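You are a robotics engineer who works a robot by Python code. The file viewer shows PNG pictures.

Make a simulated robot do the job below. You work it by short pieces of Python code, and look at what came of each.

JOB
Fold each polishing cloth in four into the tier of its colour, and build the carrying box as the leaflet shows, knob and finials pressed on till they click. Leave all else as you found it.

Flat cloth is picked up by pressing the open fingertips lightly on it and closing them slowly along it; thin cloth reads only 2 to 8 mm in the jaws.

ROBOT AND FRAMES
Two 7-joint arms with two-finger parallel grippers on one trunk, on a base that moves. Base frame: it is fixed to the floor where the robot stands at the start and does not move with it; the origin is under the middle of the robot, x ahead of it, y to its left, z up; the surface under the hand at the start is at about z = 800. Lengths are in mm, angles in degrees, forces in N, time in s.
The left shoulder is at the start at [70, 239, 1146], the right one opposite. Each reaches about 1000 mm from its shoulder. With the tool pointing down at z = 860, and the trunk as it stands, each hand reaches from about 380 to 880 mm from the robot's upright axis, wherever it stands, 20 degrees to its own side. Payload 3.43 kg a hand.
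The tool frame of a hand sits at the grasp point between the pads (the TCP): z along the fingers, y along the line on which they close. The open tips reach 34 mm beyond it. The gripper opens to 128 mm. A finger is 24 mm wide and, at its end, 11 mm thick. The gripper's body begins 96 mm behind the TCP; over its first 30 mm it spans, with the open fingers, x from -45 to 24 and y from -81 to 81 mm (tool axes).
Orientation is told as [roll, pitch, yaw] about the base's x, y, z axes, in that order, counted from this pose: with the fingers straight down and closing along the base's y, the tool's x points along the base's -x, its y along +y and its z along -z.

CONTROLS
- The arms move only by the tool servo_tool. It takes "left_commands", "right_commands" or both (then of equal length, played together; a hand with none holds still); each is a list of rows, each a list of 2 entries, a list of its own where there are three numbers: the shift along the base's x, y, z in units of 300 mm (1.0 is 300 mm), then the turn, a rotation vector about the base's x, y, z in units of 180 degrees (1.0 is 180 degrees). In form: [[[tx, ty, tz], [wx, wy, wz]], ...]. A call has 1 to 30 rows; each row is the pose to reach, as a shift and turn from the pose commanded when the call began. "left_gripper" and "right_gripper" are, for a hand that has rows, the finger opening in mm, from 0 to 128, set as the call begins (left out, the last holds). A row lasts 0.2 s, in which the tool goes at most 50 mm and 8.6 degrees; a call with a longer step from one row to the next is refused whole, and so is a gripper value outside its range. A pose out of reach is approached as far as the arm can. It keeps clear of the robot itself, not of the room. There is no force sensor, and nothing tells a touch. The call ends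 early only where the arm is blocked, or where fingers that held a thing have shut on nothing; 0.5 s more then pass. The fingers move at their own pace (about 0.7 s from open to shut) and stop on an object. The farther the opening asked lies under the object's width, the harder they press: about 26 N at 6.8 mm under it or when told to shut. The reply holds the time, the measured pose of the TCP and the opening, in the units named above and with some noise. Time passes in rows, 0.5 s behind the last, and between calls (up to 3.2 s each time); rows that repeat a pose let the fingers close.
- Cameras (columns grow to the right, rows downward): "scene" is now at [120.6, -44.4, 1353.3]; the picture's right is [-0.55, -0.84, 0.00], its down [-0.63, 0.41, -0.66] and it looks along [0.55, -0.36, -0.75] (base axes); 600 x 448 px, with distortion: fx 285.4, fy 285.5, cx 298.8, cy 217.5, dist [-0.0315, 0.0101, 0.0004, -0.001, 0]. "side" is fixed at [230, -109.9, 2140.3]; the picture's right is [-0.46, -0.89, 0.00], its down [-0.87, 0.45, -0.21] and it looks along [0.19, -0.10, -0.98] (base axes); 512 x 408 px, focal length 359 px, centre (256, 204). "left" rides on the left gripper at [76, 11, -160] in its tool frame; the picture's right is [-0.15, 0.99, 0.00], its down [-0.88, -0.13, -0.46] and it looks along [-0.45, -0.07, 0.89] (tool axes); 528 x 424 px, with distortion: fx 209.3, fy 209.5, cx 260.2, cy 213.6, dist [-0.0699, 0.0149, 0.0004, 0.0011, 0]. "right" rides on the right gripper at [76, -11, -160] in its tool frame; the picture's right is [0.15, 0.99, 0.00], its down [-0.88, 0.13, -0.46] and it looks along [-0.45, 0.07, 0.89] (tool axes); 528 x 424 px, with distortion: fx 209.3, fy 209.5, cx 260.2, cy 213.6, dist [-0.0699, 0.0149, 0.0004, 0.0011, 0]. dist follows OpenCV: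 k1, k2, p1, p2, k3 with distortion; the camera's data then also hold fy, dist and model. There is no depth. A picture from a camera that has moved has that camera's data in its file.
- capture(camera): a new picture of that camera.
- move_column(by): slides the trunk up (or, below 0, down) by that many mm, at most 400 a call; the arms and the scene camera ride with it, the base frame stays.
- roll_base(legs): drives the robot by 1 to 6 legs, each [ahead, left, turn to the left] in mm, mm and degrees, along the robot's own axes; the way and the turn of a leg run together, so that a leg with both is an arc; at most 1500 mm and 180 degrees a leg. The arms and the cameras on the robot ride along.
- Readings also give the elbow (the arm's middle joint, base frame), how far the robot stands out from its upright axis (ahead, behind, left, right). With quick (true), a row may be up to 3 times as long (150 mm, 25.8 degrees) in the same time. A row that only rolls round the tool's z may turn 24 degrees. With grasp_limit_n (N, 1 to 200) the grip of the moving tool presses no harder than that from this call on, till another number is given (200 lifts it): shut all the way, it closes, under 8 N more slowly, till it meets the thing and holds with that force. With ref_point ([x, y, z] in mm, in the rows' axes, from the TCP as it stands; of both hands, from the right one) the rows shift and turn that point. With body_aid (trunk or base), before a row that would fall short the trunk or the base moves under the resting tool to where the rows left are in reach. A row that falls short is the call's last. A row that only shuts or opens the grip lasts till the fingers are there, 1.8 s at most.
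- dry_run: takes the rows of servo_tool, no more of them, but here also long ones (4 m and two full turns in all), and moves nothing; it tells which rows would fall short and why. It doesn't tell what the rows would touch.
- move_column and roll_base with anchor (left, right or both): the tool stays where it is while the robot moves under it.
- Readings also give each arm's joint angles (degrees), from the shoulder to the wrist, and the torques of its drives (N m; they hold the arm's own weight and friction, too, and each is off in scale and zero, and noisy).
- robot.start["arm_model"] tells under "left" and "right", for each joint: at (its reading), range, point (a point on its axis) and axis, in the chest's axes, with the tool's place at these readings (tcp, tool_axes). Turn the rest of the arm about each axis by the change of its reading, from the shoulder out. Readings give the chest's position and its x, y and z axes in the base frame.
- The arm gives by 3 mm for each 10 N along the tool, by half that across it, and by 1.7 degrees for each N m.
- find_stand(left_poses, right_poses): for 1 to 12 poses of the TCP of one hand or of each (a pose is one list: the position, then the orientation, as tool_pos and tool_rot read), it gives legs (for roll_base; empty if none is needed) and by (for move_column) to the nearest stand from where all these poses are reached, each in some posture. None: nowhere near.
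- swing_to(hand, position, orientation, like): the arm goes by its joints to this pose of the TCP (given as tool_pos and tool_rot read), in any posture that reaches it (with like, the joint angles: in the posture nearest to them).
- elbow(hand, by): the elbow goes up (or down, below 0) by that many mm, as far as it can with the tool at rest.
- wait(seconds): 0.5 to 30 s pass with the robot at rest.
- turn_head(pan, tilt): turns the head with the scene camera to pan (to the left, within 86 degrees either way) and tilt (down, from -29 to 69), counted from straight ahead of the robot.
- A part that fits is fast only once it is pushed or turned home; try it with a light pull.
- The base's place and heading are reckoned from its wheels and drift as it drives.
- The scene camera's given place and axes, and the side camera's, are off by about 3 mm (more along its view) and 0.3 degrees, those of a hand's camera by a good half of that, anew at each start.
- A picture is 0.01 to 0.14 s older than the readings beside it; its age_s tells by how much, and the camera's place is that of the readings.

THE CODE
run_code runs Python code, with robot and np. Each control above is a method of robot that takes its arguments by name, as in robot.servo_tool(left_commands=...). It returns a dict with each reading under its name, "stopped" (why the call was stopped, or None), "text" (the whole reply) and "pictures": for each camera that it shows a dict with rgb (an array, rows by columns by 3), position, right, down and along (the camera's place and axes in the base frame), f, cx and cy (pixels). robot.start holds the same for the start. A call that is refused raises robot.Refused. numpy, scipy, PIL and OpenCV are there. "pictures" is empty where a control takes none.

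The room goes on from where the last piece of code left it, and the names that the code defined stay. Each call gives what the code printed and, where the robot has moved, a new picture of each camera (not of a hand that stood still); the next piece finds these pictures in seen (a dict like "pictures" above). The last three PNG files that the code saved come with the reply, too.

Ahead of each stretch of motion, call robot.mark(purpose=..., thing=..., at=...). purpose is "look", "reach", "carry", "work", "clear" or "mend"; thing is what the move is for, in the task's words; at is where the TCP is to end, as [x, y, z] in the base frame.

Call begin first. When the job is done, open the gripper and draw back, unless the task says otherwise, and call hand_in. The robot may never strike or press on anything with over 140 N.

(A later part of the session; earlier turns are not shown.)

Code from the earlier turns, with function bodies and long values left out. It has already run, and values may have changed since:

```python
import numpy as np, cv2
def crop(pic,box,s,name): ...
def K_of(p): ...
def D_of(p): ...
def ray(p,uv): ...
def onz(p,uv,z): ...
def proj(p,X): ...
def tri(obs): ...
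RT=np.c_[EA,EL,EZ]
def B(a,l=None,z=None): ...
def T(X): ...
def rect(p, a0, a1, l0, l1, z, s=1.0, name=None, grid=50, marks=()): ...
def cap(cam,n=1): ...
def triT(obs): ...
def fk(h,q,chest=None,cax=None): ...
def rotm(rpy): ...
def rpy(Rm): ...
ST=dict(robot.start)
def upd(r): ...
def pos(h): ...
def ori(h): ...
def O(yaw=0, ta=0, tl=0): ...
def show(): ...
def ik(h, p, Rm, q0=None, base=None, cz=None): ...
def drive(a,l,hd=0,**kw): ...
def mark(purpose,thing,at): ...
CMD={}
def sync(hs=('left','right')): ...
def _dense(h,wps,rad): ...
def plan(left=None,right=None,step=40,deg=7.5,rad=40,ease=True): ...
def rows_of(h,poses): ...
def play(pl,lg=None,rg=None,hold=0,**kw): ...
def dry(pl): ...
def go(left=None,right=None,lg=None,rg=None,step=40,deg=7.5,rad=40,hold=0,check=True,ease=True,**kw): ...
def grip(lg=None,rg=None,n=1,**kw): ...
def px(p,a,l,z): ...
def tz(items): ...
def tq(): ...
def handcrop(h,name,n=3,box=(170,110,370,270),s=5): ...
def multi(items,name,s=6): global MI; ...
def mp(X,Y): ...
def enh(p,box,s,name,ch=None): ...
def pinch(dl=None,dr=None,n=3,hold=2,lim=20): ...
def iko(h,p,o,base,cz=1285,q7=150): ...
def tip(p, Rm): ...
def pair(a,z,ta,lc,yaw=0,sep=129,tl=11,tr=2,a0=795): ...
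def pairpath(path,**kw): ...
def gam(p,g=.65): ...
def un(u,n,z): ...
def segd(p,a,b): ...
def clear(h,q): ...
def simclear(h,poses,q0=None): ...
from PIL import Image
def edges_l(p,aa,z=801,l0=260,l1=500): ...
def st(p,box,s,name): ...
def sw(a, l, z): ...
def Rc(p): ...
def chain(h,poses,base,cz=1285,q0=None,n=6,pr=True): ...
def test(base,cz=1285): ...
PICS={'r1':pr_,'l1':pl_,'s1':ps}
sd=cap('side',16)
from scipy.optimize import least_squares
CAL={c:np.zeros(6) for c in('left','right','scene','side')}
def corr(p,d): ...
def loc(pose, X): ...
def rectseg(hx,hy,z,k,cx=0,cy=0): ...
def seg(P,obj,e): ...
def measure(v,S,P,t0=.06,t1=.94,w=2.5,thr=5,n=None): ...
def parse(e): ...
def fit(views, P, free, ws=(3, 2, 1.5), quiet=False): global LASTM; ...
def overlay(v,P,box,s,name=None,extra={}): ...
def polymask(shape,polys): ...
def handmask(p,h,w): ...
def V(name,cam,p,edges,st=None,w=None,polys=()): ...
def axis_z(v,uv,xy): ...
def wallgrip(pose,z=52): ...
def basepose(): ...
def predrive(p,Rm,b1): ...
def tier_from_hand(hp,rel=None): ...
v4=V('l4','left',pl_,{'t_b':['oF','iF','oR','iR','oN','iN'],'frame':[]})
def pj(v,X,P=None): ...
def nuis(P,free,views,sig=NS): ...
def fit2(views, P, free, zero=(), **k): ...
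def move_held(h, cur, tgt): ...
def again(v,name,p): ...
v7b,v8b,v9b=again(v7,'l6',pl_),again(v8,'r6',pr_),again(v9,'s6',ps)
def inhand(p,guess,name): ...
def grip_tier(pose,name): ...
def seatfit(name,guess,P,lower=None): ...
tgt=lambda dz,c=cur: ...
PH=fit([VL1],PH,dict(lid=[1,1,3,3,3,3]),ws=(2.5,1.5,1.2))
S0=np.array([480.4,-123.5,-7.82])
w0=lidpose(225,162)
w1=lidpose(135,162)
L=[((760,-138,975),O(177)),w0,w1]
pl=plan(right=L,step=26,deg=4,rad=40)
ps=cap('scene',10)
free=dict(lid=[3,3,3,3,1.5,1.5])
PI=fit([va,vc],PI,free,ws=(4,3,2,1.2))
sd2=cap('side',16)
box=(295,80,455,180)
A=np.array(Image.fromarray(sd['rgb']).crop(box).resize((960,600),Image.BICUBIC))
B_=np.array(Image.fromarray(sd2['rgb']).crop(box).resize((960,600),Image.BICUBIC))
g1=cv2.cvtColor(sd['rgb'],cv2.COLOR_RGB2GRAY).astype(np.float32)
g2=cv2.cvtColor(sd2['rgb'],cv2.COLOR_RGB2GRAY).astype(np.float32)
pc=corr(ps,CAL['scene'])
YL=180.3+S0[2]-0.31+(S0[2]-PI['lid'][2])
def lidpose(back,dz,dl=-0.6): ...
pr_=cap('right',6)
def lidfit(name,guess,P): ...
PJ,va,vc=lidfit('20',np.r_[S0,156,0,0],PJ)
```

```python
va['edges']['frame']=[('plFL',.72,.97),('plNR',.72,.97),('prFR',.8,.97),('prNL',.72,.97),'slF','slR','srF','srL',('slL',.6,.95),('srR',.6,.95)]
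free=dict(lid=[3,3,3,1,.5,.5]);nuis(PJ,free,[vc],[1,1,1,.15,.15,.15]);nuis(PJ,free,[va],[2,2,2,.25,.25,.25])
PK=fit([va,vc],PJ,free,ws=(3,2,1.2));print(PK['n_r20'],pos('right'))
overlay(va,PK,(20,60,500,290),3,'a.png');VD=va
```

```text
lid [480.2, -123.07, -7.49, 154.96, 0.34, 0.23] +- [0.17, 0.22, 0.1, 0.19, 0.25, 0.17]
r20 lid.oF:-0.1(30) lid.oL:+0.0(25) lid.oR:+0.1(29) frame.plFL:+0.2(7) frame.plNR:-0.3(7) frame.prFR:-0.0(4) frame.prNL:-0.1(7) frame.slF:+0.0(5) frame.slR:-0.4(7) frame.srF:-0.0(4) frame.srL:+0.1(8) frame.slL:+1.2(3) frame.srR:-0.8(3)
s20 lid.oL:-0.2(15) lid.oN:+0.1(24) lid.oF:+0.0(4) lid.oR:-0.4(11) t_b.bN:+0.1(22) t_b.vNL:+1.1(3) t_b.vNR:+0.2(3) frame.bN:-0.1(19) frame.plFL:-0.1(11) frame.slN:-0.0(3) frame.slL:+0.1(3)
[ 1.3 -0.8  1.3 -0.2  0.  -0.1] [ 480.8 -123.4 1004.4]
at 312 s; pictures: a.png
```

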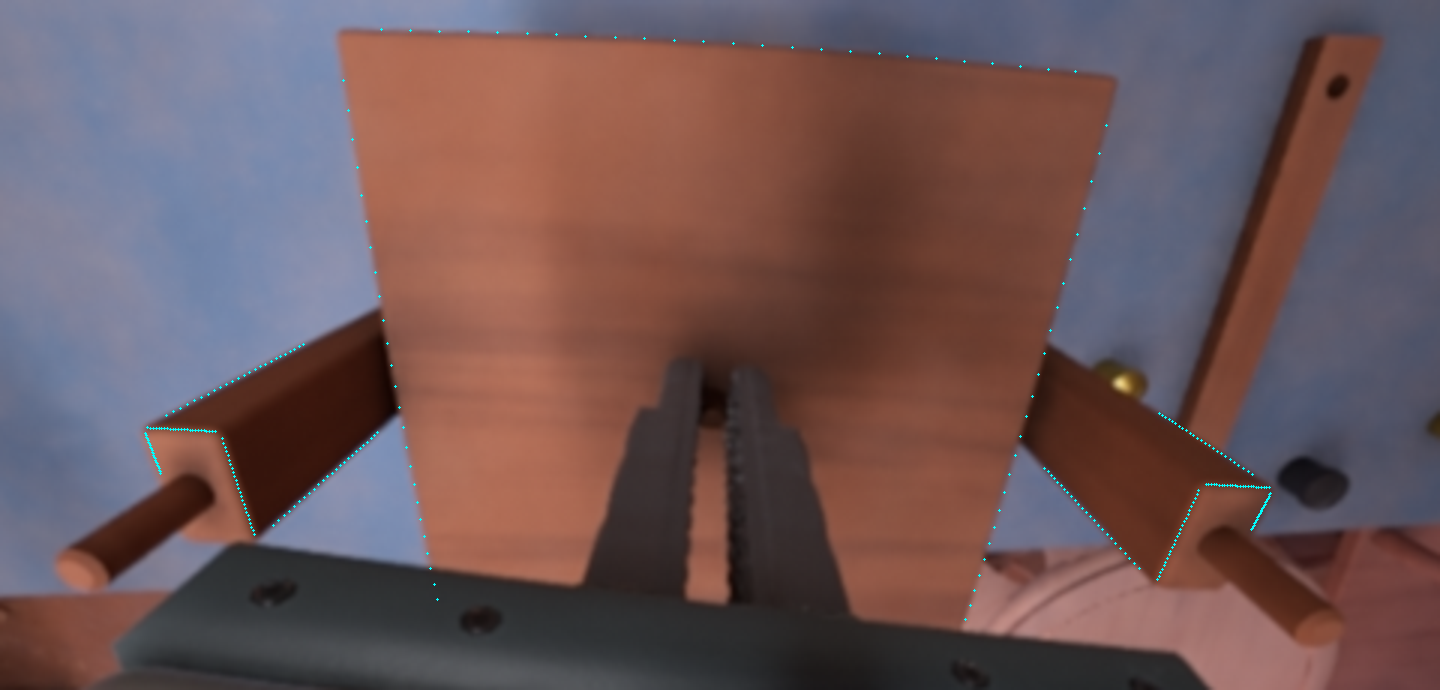

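```python
p0=CMD['right'][0];RQ=O(YL-.3)
go(right=[(p0+[.5,-.4,-6],RQ),(np.r_[p0[:2]+[.5,-.4],988.5],RQ)],step=6,rad=2);tq()
ps=cap('scene',10);pr_=cap('right',10)
va=again(VD,'r21',pr_);vc=again(vc,'s21',ps);PK['lid']=np.r_[S0,142,0,0]
free=dict(lid=[3,3,3,3,1,1]);nuis(PK,free,[vc],[1,1,1,.15,.15,.15]);nuis(PK,free,[va],[2,2,2,.25,.25,.25])
PL=fit([va,vc],PK,free,ws=(3,2,1.2));print(PL['n_r21'])
overlay(va,PL,(20,60,528,290),3,'a.png');Image.fromarray(ps['rgb']).crop((310,250,450,325)).resize((1400,750),Image.BICUBIC).save('c.png');VD2=va
```

```text
right at [ 481.4 -123.2  990.6] err [-0.3  1.3  2.1] [-0.1  0.2 -0.1] w 9.5 elb [ 403.6 -449.3 1277. ]
tq L [20.48, -4.42, 7.21, -0.21, 0.01, -0.08, -0.16] R [17.86, -0.22, 9.34, -0.46, -0.38, -0.34, 0.01]
lid [480.84, -123.17, -7.88, 141.38, 0.48, 0.33] +- [0.18, 0.23, 0.1, 0.2, 0.27, 0.18]
r21 lid.oF:+0.0(30) lid.oL:-0.0(25) lid.oR:+0.1(29) frame.plFL:+0.1(8) frame.plNR:-0.4(6) frame.prFR:+0.1(5) frame.prNL:-0.1(8) frame.slF:+0.2(6) frame.slR:-0.1(6) frame.srF:-0.1(5) frame.srL:-0.1(8) frame.srR:-1.2(2)
s21 lid.oL:-0.2(15) lid.oN:-0.0(23) lid.oF:+0.0(4) lid.oR:-0.3(9) t_b.bN:+0.2(22) t_b.vNL:+1.1(3) t_b.vNR:+0.2(3) frame.bN:-0.1(19) frame.plFL:-0.1(11) frame.slN:+0.1(3) frame.slL:-0.0(3)
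[ 1.  -0.9  1.  -0.3  0.1 -0.1]
at 313 s; pictures: scene, right, side, a.png, c.png
```

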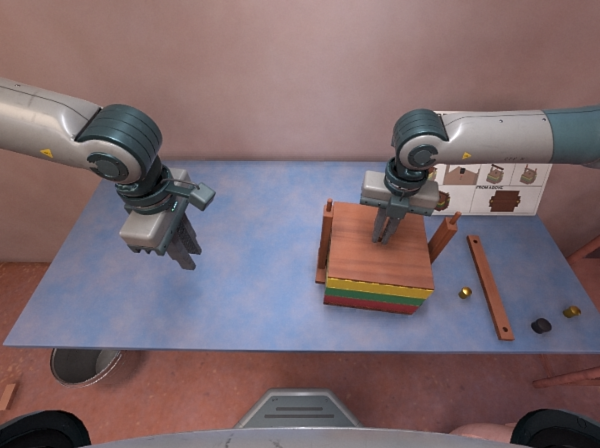

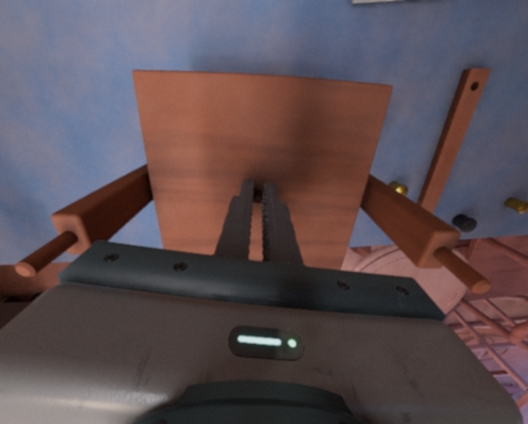

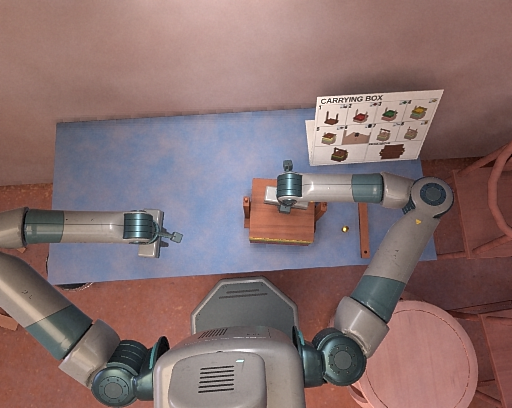

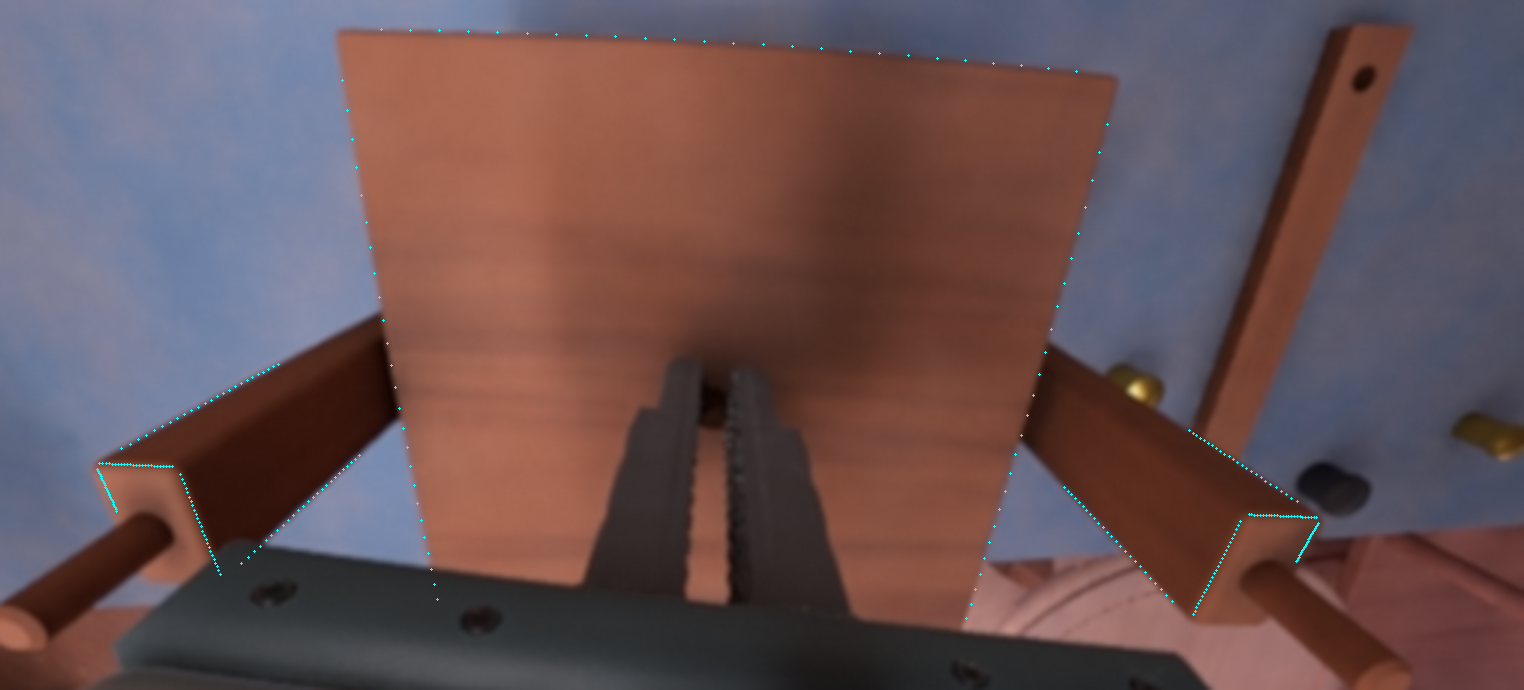

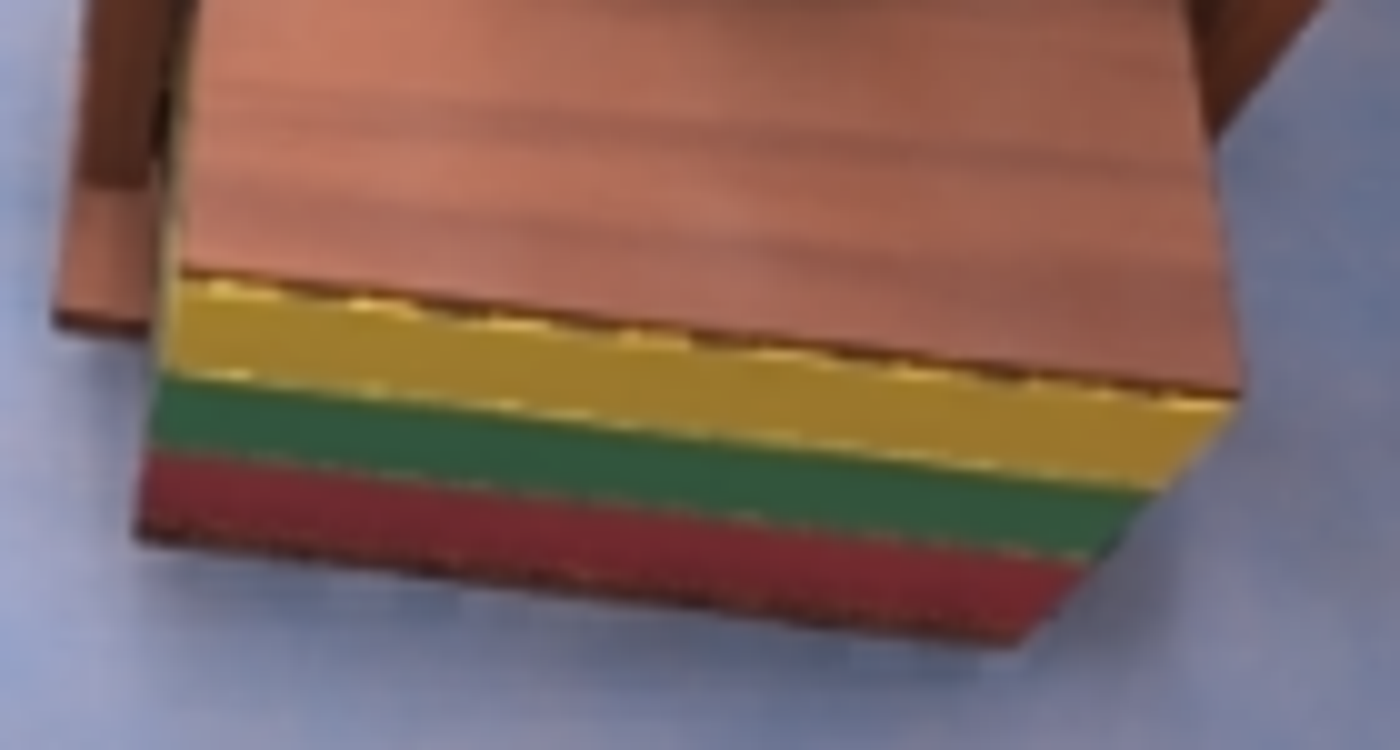

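```python
PEG=(pos('right').copy(),ori('right').copy(),CMD['right'],pr_)
R18=PICS.get('r18')
multi([(VD['p'],(440,190,528,240)),(pr_,(440,190,528,240))],'a.png',s=9)
multi([(ps,(450,225,590,350))],'b.png',s=9)
multi([(VD['p'],(440,60,500,110)),(pr_,(440,60,500,110)),(pr_,(235,175,280,215))],'c.png',s=9)
```

```text
at 313 s; pictures: a.png, b.png, c.png
```

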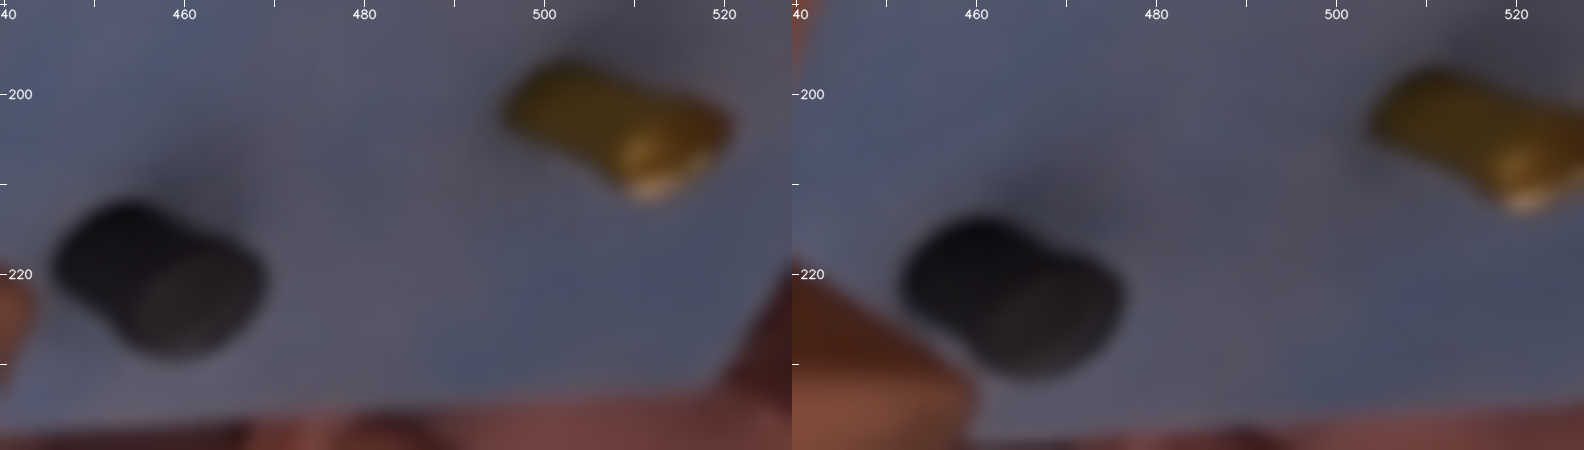

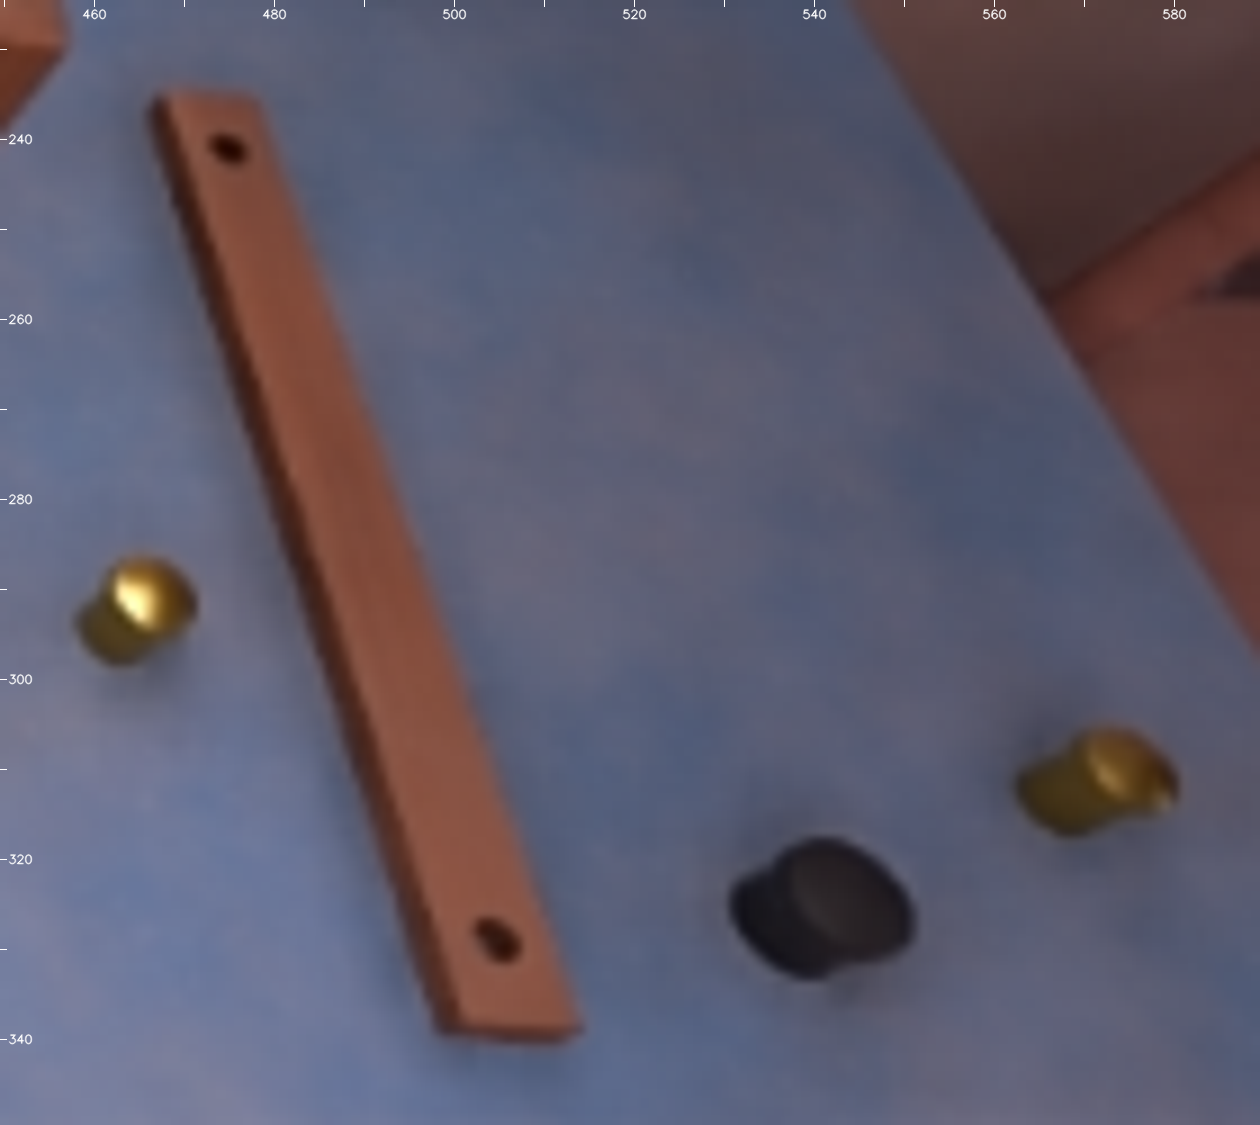

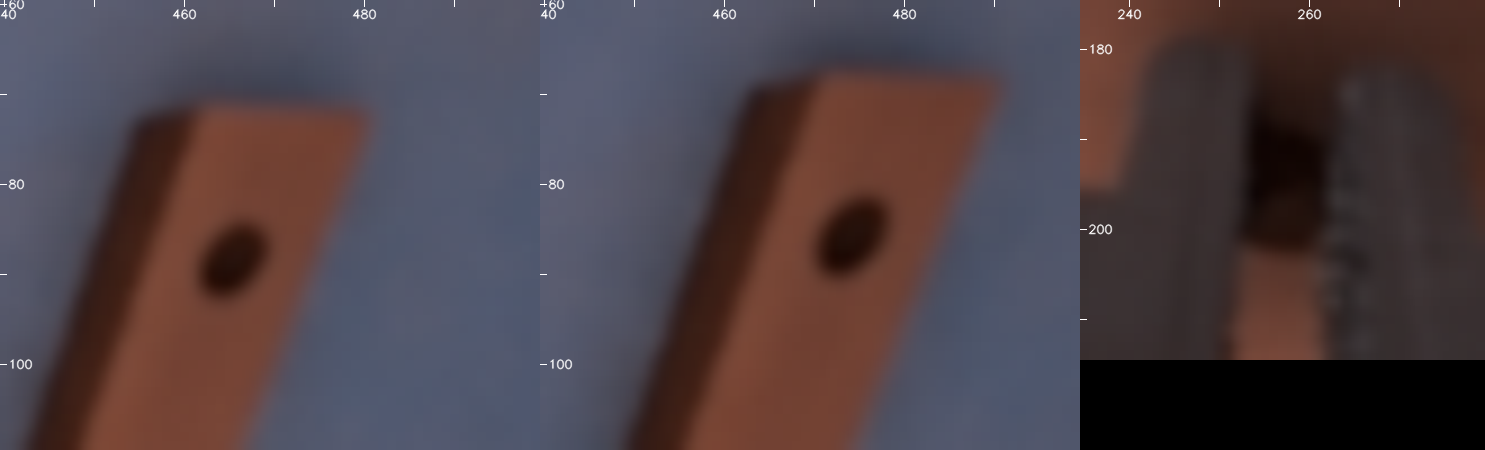

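```python
from scipy.spatial import ConvexHull
TH_=np.linspace(0,2*np.pi,40,endpoint=False)
def circ(c,r,z): return np.c_[c[0]+r*np.cos(TH_),c[1]+r*np.sin(TH_),np.full(40,z)]
def parts(kind,c,sh,z0):
    r1,r2,h1,h2=sh
    body=np.r_[circ(c,r1,z0),circ(c,r1,z0+h1)]
    if kind=='knob': head=np.r_[circ(c,r2,z0+h1),circ(c,r2,z0+h2)]
    else: head=np.concatenate([circ(c,r2*np.cos(t),z0+h1+(h2-h1)*np.sin(t)) for t in np.linspace(-1.3,1.3,9)])
    return [body,head]
def sdf(v,P,pts3,grid):
    d=None
    for X in pts3:
        u=pj(v,X,P);eq=ConvexHull(u).equations;e=(grid@eq[:,:2].T+eq[:,2]).max(-1);d=e if d is None else np.minimum(d,e)
    return d
def alpha(v,box,kind):
    x0,y0,x1,y1=box;im=v['p']['rgb'][y0:y1,x0:x1].astype(float)
    if kind=='knob':
        g=im[...,2];bg=np.median(np.r_[g[0],g[-1],g[:,0],g[:,-1]])*.85;fg=np.percentile(g,4)+6;return np.clip((bg-g)/(bg-fg),0,1)
    g=im[...,2]/(im[...,1]+1);bg=np.median(np.r_[g[0],g[-1],g[:,0],g[:,-1]]);return np.clip((bg-g)/(bg-.55),0,1)
def silfit(kind,obs,c0,sh0,P,z0=800,fs=True,name=None):
    D=[]
    for v,box in obs:
        x0,y0,x1,y1=box;g=np.stack(np.meshgrid(np.arange(x0,x1),np.arange(y0,y1)),-1).astype(float);D.append((v,g,alpha(v,box,kind),box))
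    def res(x):
        sh=x[2:] if fs else sh0;pt=parts(kind,x[:2],sh,z0)
        return np.concatenate([(1/(1+np.exp(sdf(v,P,pt,g)/.55))-al).ravel() for v,g,al,b in D])
    r=least_squares(res,np.r_[c0,sh0] if fs else np.array(c0,float),diff_step=None,loss='soft_l1',f_scale=.3)
    sh=r.x[2:] if fs else sh0
    if name:
        ims=[]
        for v,g,al,(x0,y0,x1,y1) in D:
            s=10;im=np.array(Image.fromarray(v['p']['rgb']).crop((x0,y0,x1,y1)).resize(((x1-x0)*s,(y1-y0)*s),Image.BICUBIC))
            for X in parts(kind,r.x[:2],sh,z0):
                u=pj(v,X,P);u=u[ConvexHull(u).vertices];cv2.polylines(im,[np.round((u-[x0,y0]+.5)*s).astype(np.int32)],True,(0,255,255),1)
            ims.append(im)
        H=max(i.shape[0] for i in ims);Image.fromarray(np.hstack([np.pad(i,((0,H-i.shape[0]),(0,0),(0,0))) for i in ims])).save(name)
    return r.x
PL['n_r20']=PK['n_r20']
KN=silfit('knob',[(vc,(525,312,557,338)),(VD,(444,206,474,234))],(345,-520),(13,16,22,28),PL,name='a.png');print(KN)
FB=silfit('fin',[(vc,(558,301,586,322)),(VD,(490,191,526,217))],(378,-603),(10,13,24,30),PL,name='b.png');print(FB)
FA=silfit('fin',[(vc,(453,282,476,303)),(v8b,(464,30,505,60)),(v4,(196,5,222,33))],(420,-355),(10,13,24,30),PL,name='c.png');print(FA)
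def tri2(obs,P):
    r=least_squares(lambda X:np.concatenate([pj(v,X,P)-uv for v,uv in obs]),[450,-430,815.]);return r.x,r.fun
print(tri2([(vc,(474.9,241.1)),(VD,(465.4,88.4)),(VD2,(474.2,85.8))],PL))
def onzT(v,uv,z,P):
    return least_squares(lambda X:pj(v,np.r_[X,z],P)-uv,[450,-300.]).x
for z in(812,815):print(z,onzT(vc,(474.9,241.1),z,PL),onzT(vc,(504.8,329),z,PL))
```

```text
[ 330.1 -515.2   14.2   14.9   21.7   16.2]
[ 361.7 -606.6    9.3   11.5   23.4   27.7]
[ 412.1 -361.4    9.3   11.7   23.    29. ]
(array([ 566.5, -446.1,  811.5]), array([-0.5,  0.4,  0.3,  0. , -0. , -0. ]))
812 [ 567.3 -447.6] [ 323.6 -426.4]
815 [ 565.4 -445.4] [ 322.7 -424.3]
at 313 s; pictures: a.png, b.png, c.png
```

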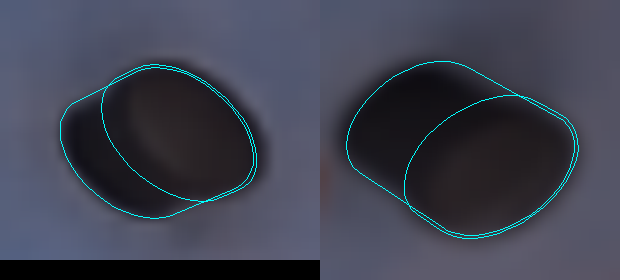

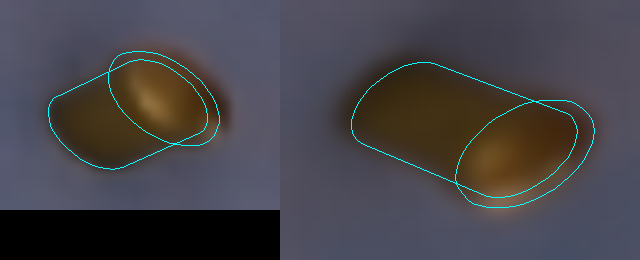

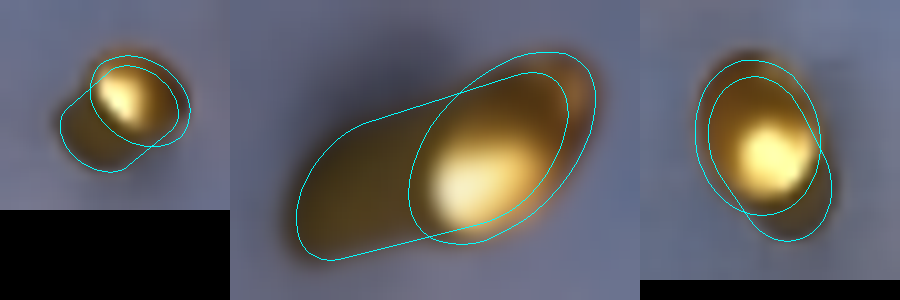

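```python
RK=O(166.5);p0=CMD['right'][0]
L=[p0+[0,0,40],(385,-190,1040),(345,-400,990),((330,-515,880),RK)]
pl=plan(right=L,step=40,rad=45);print(dry(pl))
def chk(h,pl):
    q=np.array(ST[h+'_joint angles']);cl=[]
    for p_,R__ in pl[h]:
        q,e,pts=ik(h,p_,R__,q0=q);cl.append(clear(h,q)[0][0])
    print(h,cl,q.round(),pts[3].round());return min(cl)
assert chk('right',pl)>10
mark('reach','knob',(330,-515,842))
play(pl,rg=50)
pr_=cap('right',12);ps=cap('scene',10);vk=V('r22','right',pr_,{})
Image.fromarray(pr_['rgb']).crop((200,130,320,230)).resize((1200,1000),Image.BICUBIC).save('a.png')
print(pj(vk,[330,-515,824]))
```

```text
every row is in reach
right [31, 48, 52, 48, 43, 44, 61, 66, 74, 90, 109, 125, 144, 168, 179] [  82.   96. -113.  118. -104.   63.   38.] [  47. -609. 1276.]
right at [ 330.  -514.2  880.4] err [-0.   0.8  0.4] [ 0.1  0.2 -0.1] w 49.5 elb [  42.6 -609.6 1272. ]
[260.2 185.9]
at 317 s; pictures: scene, right, side, a.png
```

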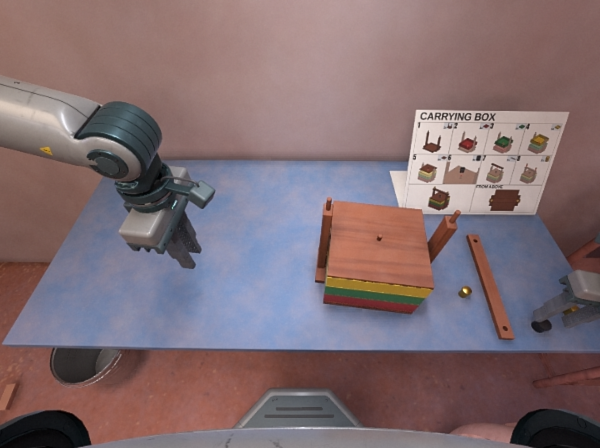

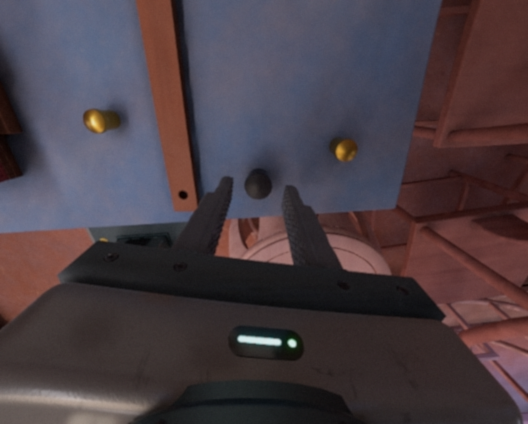

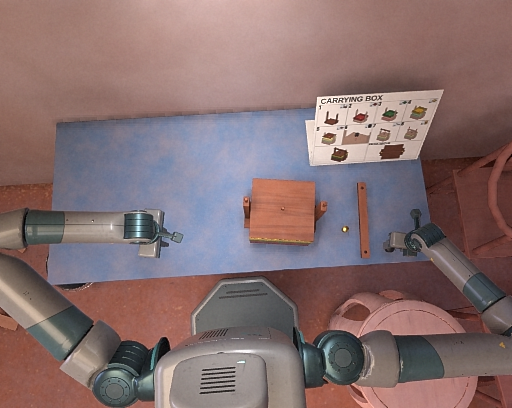

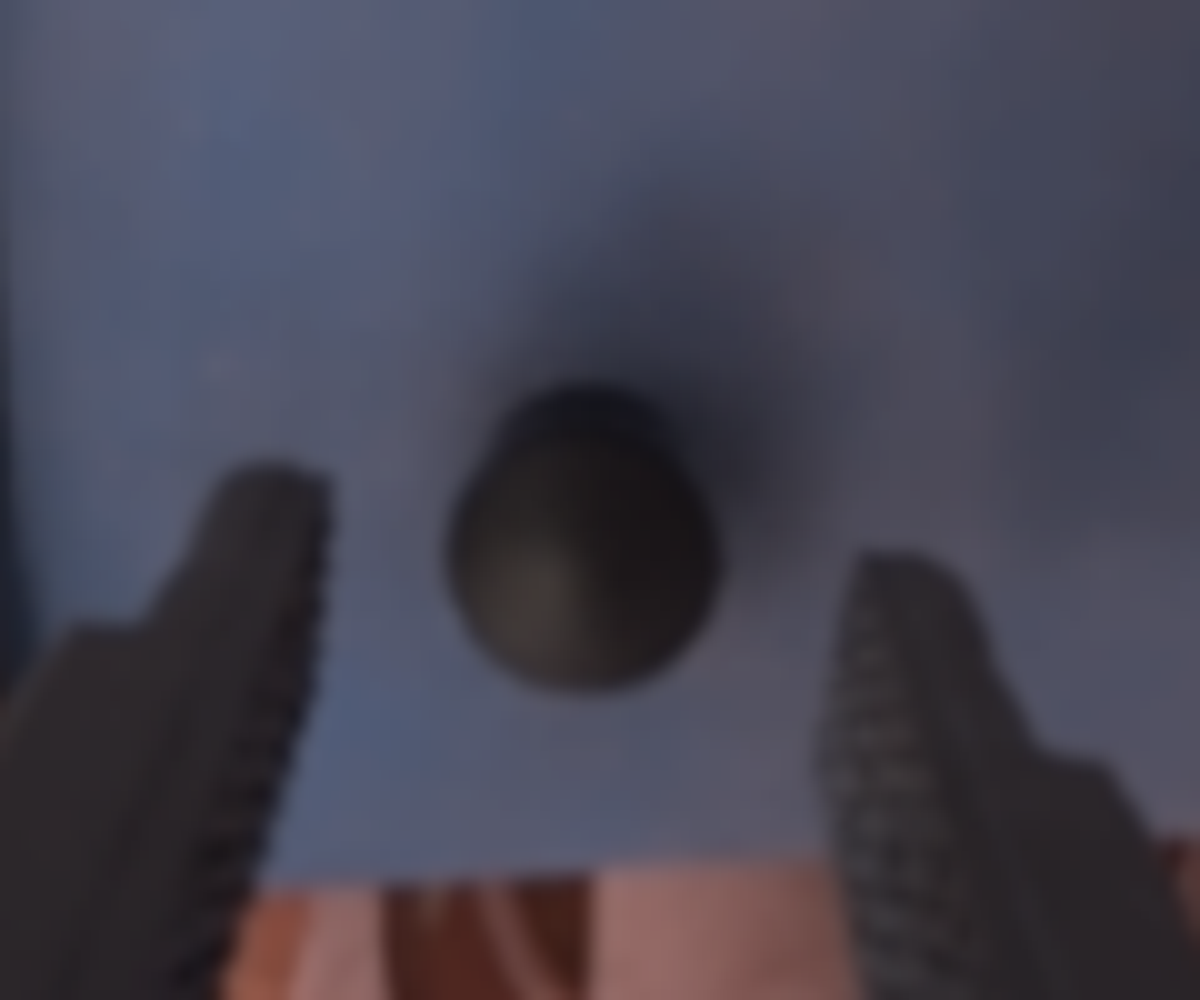

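```python
dn=(PL['n_r21']+PK['n_r20'])/2
PM={k:x.copy() for k,x in PL.items()};PM['c_right']=PL['c_right']+dn;CAL['right']=PM['c_right'].copy()
for k in PM:
    if k.startswith('n_r'):PM[k]=PM[k]-dn
_parts=parts
def parts(kind,c,sh,z0): return _parts('fin',c,sh,z0)
def alpha(v,box,kind):
    x0,y0,x1,y1=box;im=v['p']['rgb'][y0:y1,x0:x1].astype(float)
    if kind=='knob':
        lin=im**2.2;g=im[...,2]-.55*im[...,0];b=np.r_[g[0],g[-1],g[:,0],g[:,-1]];bg=np.percentile(b,25);fg=np.percentile(g,12);return np.clip((bg-g)/(bg-fg),0,1)
    g=im[...,2]/(im[...,1]+1);bg=np.median(np.r_[g[0],g[-1],g[:,0],g[:,-1]]);return np.clip((bg-g)/(bg-.62),0,1)
KN=silfit('knob',[(vc,(525,312,557,338)),(VD,(444,206,474,234)),(vk,(239,163,278,205))],KN[:2],(12.5,15,20,26),PM,name='a.png');print(KN)
print('close only',silfit('knob',[(vk,(239,163,278,205))],KN[:2],KN[2:],PM,fs=False))
FB=silfit('fin',[(vc,(558,301,586,322)),(VD,(490,191,526,217)),(vk,(326,131,364,169))],FB[:2],FB[2:],PM,name='b.png');print(FB)
FA=silfit('fin',[(vc,(453,282,476,303)),(v8b,(464,30,505,60)),(v4,(196,5,222,33)),(vk,(77,102,126,140))],FA[:2],FA[2:],PM,name='c.png');print(FA)
print(pos('right'))
```

```text
[ 329.7 -514.7   13.9   15.2   21.1   27.7]
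close only [ 329.5 -514.6]
[ 361.  -605.7    9.3   11.9   24.3   28.1]
[ 412.3 -360.9    9.3   11.6   24.5   31. ]
[ 330.  -514.2  880.4]
at 317 s; pictures: a.png, b.png, c.png
```

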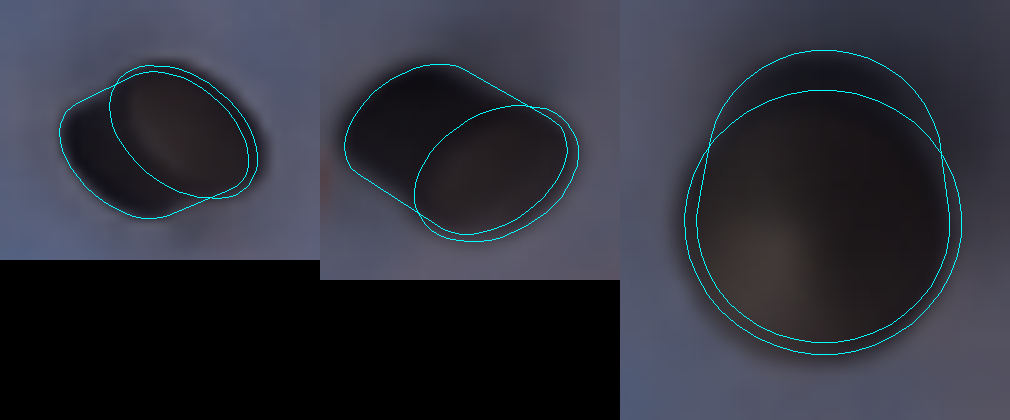

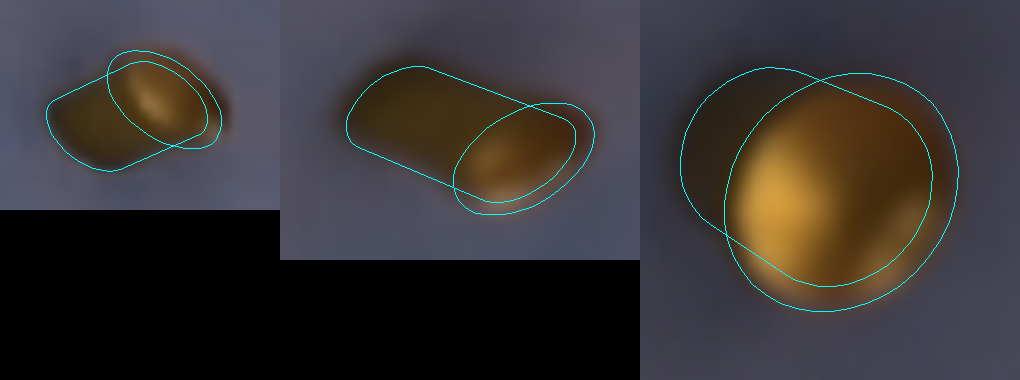

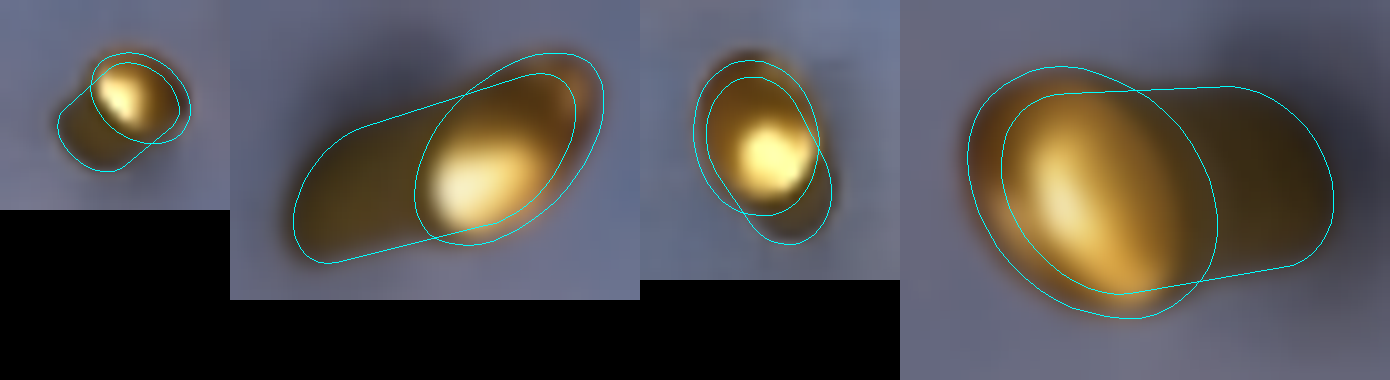

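```python
go(right=[((330,-515.4,841.5),RK)],step=14)
grip(rg=0,n=1)
pr_=cap('right',12);vk2=V('r23','right',pr_,{});KH=(pos('right').copy(),ori('right').copy(),CMD['right'])
Image.fromarray(pr_['rgb']).crop((210,150,310,240)).resize((1000,900),Image.BICUBIC).save('a.png')
im=np.array(Image.fromarray(pr_['rgb']).crop((210,150,310,240)).resize((1000,900),Image.BICUBIC))
im=np.clip(255*(im/255.)**.6,0,255).astype(np.uint8)
for X in parts('knob',KN[:2],KN[2:],800):
    u=pj(vk2,X,PM);u=u[ConvexHull(u).vertices];cv2.polylines(im,[np.round((u-[210,150]+.5)*10).astype(np.int32)],True,(0,255,255),1)
Image.fromarray(im).save('a.png')
```

```text
right at [ 329.9 -513.8  841.6] err [-0.1  1.6  0.1] [ 0.1  0.2 -0.1] w 49.5 elb [  64.1 -611.1 1268. ]
right at [ 329.7 -514.8  841.7] err [-0.3  0.6  0.2] [ 0.3  0.2 -0.1] w 30.2 elb [  64.1 -611.1 1268. ]
at 319 s; pictures: scene, right, side, a.png
```

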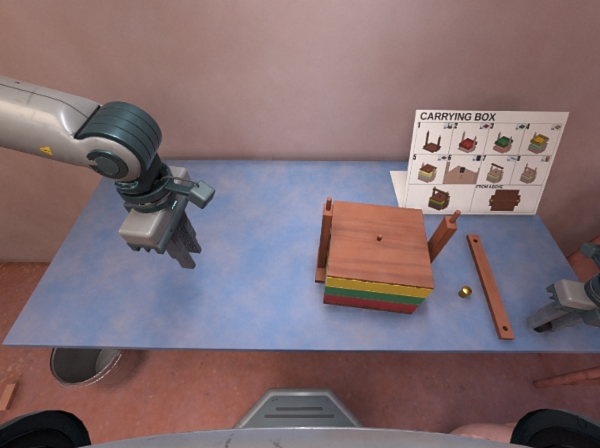

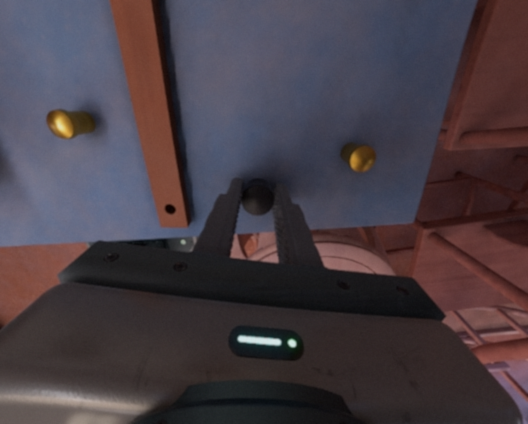

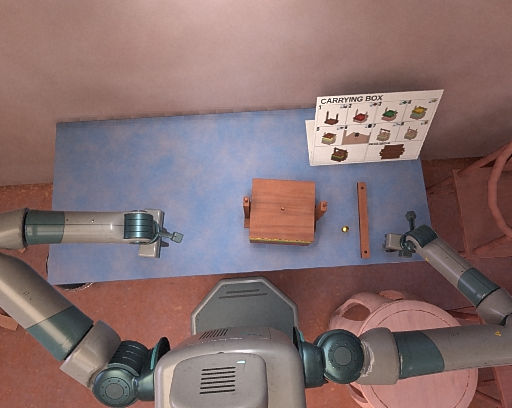

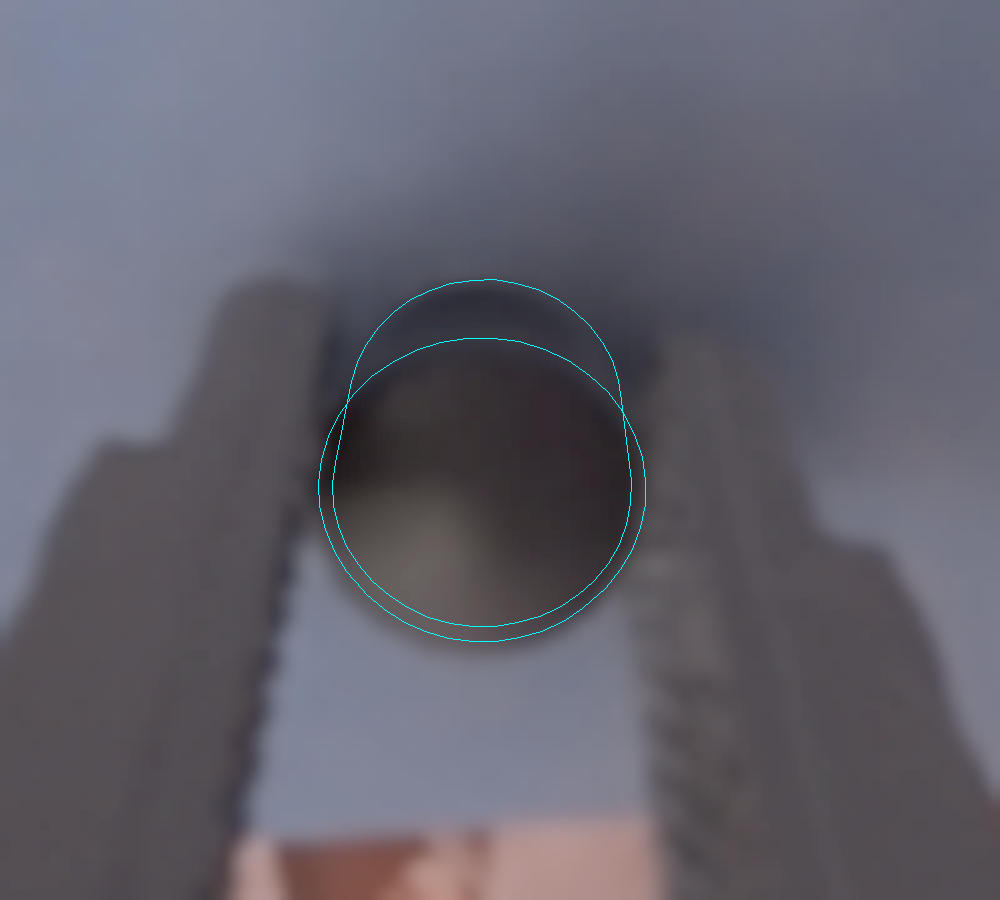

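```python
PEGC=PEG[2][0].copy();print(PEGC,PEG[0])
L=[(332,-508,930),(350,-400,1030),(400,-190,1065),((481.6,-124.2,1052),RK),((481.6,-124.2,1022),RK)]
pl=plan(right=L,step=38,rad=45);print(dry(pl));assert chk('right',pl)>15
mark('carry','knob to the peg of the lid',(481.6,-124.2,996))
play(pl)
pr_=cap('right',12);ps=cap('scene',12)
vq=V('r24','right',pr_,{'lid':['oF','oL','oR']})
PN={k:x.copy() for k,x in PM.items()};PN['lid']=np.r_[S0,142.3,0,0]
PN=fit([vq],PN,dict(lid=[3,3,1,0,0,0]),ws=(3,2,1.2))
vq0=again(vq,'r21b',PEG[3]);PO=fit([vq0],PN,dict(lid=[3,3,1,0,0,0]),ws=(3,2,1.2));print('held peg',PO['lid'][:2]-PEG[0][:2],'now',PN['lid'][:2]-pos('right')[:2])
im=np.array(Image.fromarray(pr_['rgb']).crop((210,150,310,240)).resize((1000,900),Image.BICUBIC))
im=np.clip(255*(im/255.)**.7,0,255).astype(np.uint8)
for X in parts('knob',pos('right')[:2],KN[2:],pos('right')[2]-41.7):
    u=pj(vq,X,PN);u=u[ConvexHull(u).vertices];cv2.polylines(im,[np.round((u-[210,150]+.5)*10).astype(np.int32)],True,(0,255,255),1)
Image.fromarray(im).save('a.png');multi([(ps,(360,205,410,255))],'b.png',s=18)
```

```text
[ 481.6 -124.5  988.5] [ 481.4 -123.2  990.6]
every row is in reach
right [177, 174, 165, 150, 132, 117, 104, 90, 82, 58, 40, 34, 38, 47, 64, 55, 41] [ 91.  43. -96. 125. -92.  85.  95.] [ 401. -451. 1288.]
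right at [ 481.  -123.6 1022.4] err [-0.6  0.6  0.4] [ 0.1 -0.  -0.1] w 30.2 elb [ 401.7 -452.4 1291. ]
lid [480.6, -122.43, -7.92, 142.3, 0.0, 0.0] +- [0.11, 0.17, 0.1, 0.0, 0.0, 0.0]
r24 lid.oF:-0.0(30) lid.oL:-0.6(28) lid.oR:+0.4(26)
lid [480.88, -122.35, -7.89, 142.3, 0.0, 0.0] +- [0.09, 0.15, 0.08, 0.0, 0.0, 0.0]
r21b lid.oF:+0.0(30) lid.oL:-0.9(20) lid.oR:+0.3(26)
held peg [-0.5  0.9] now [-0.4  1.2]
at 324 s; pictures: scene, right, side, a.png, b.png
```

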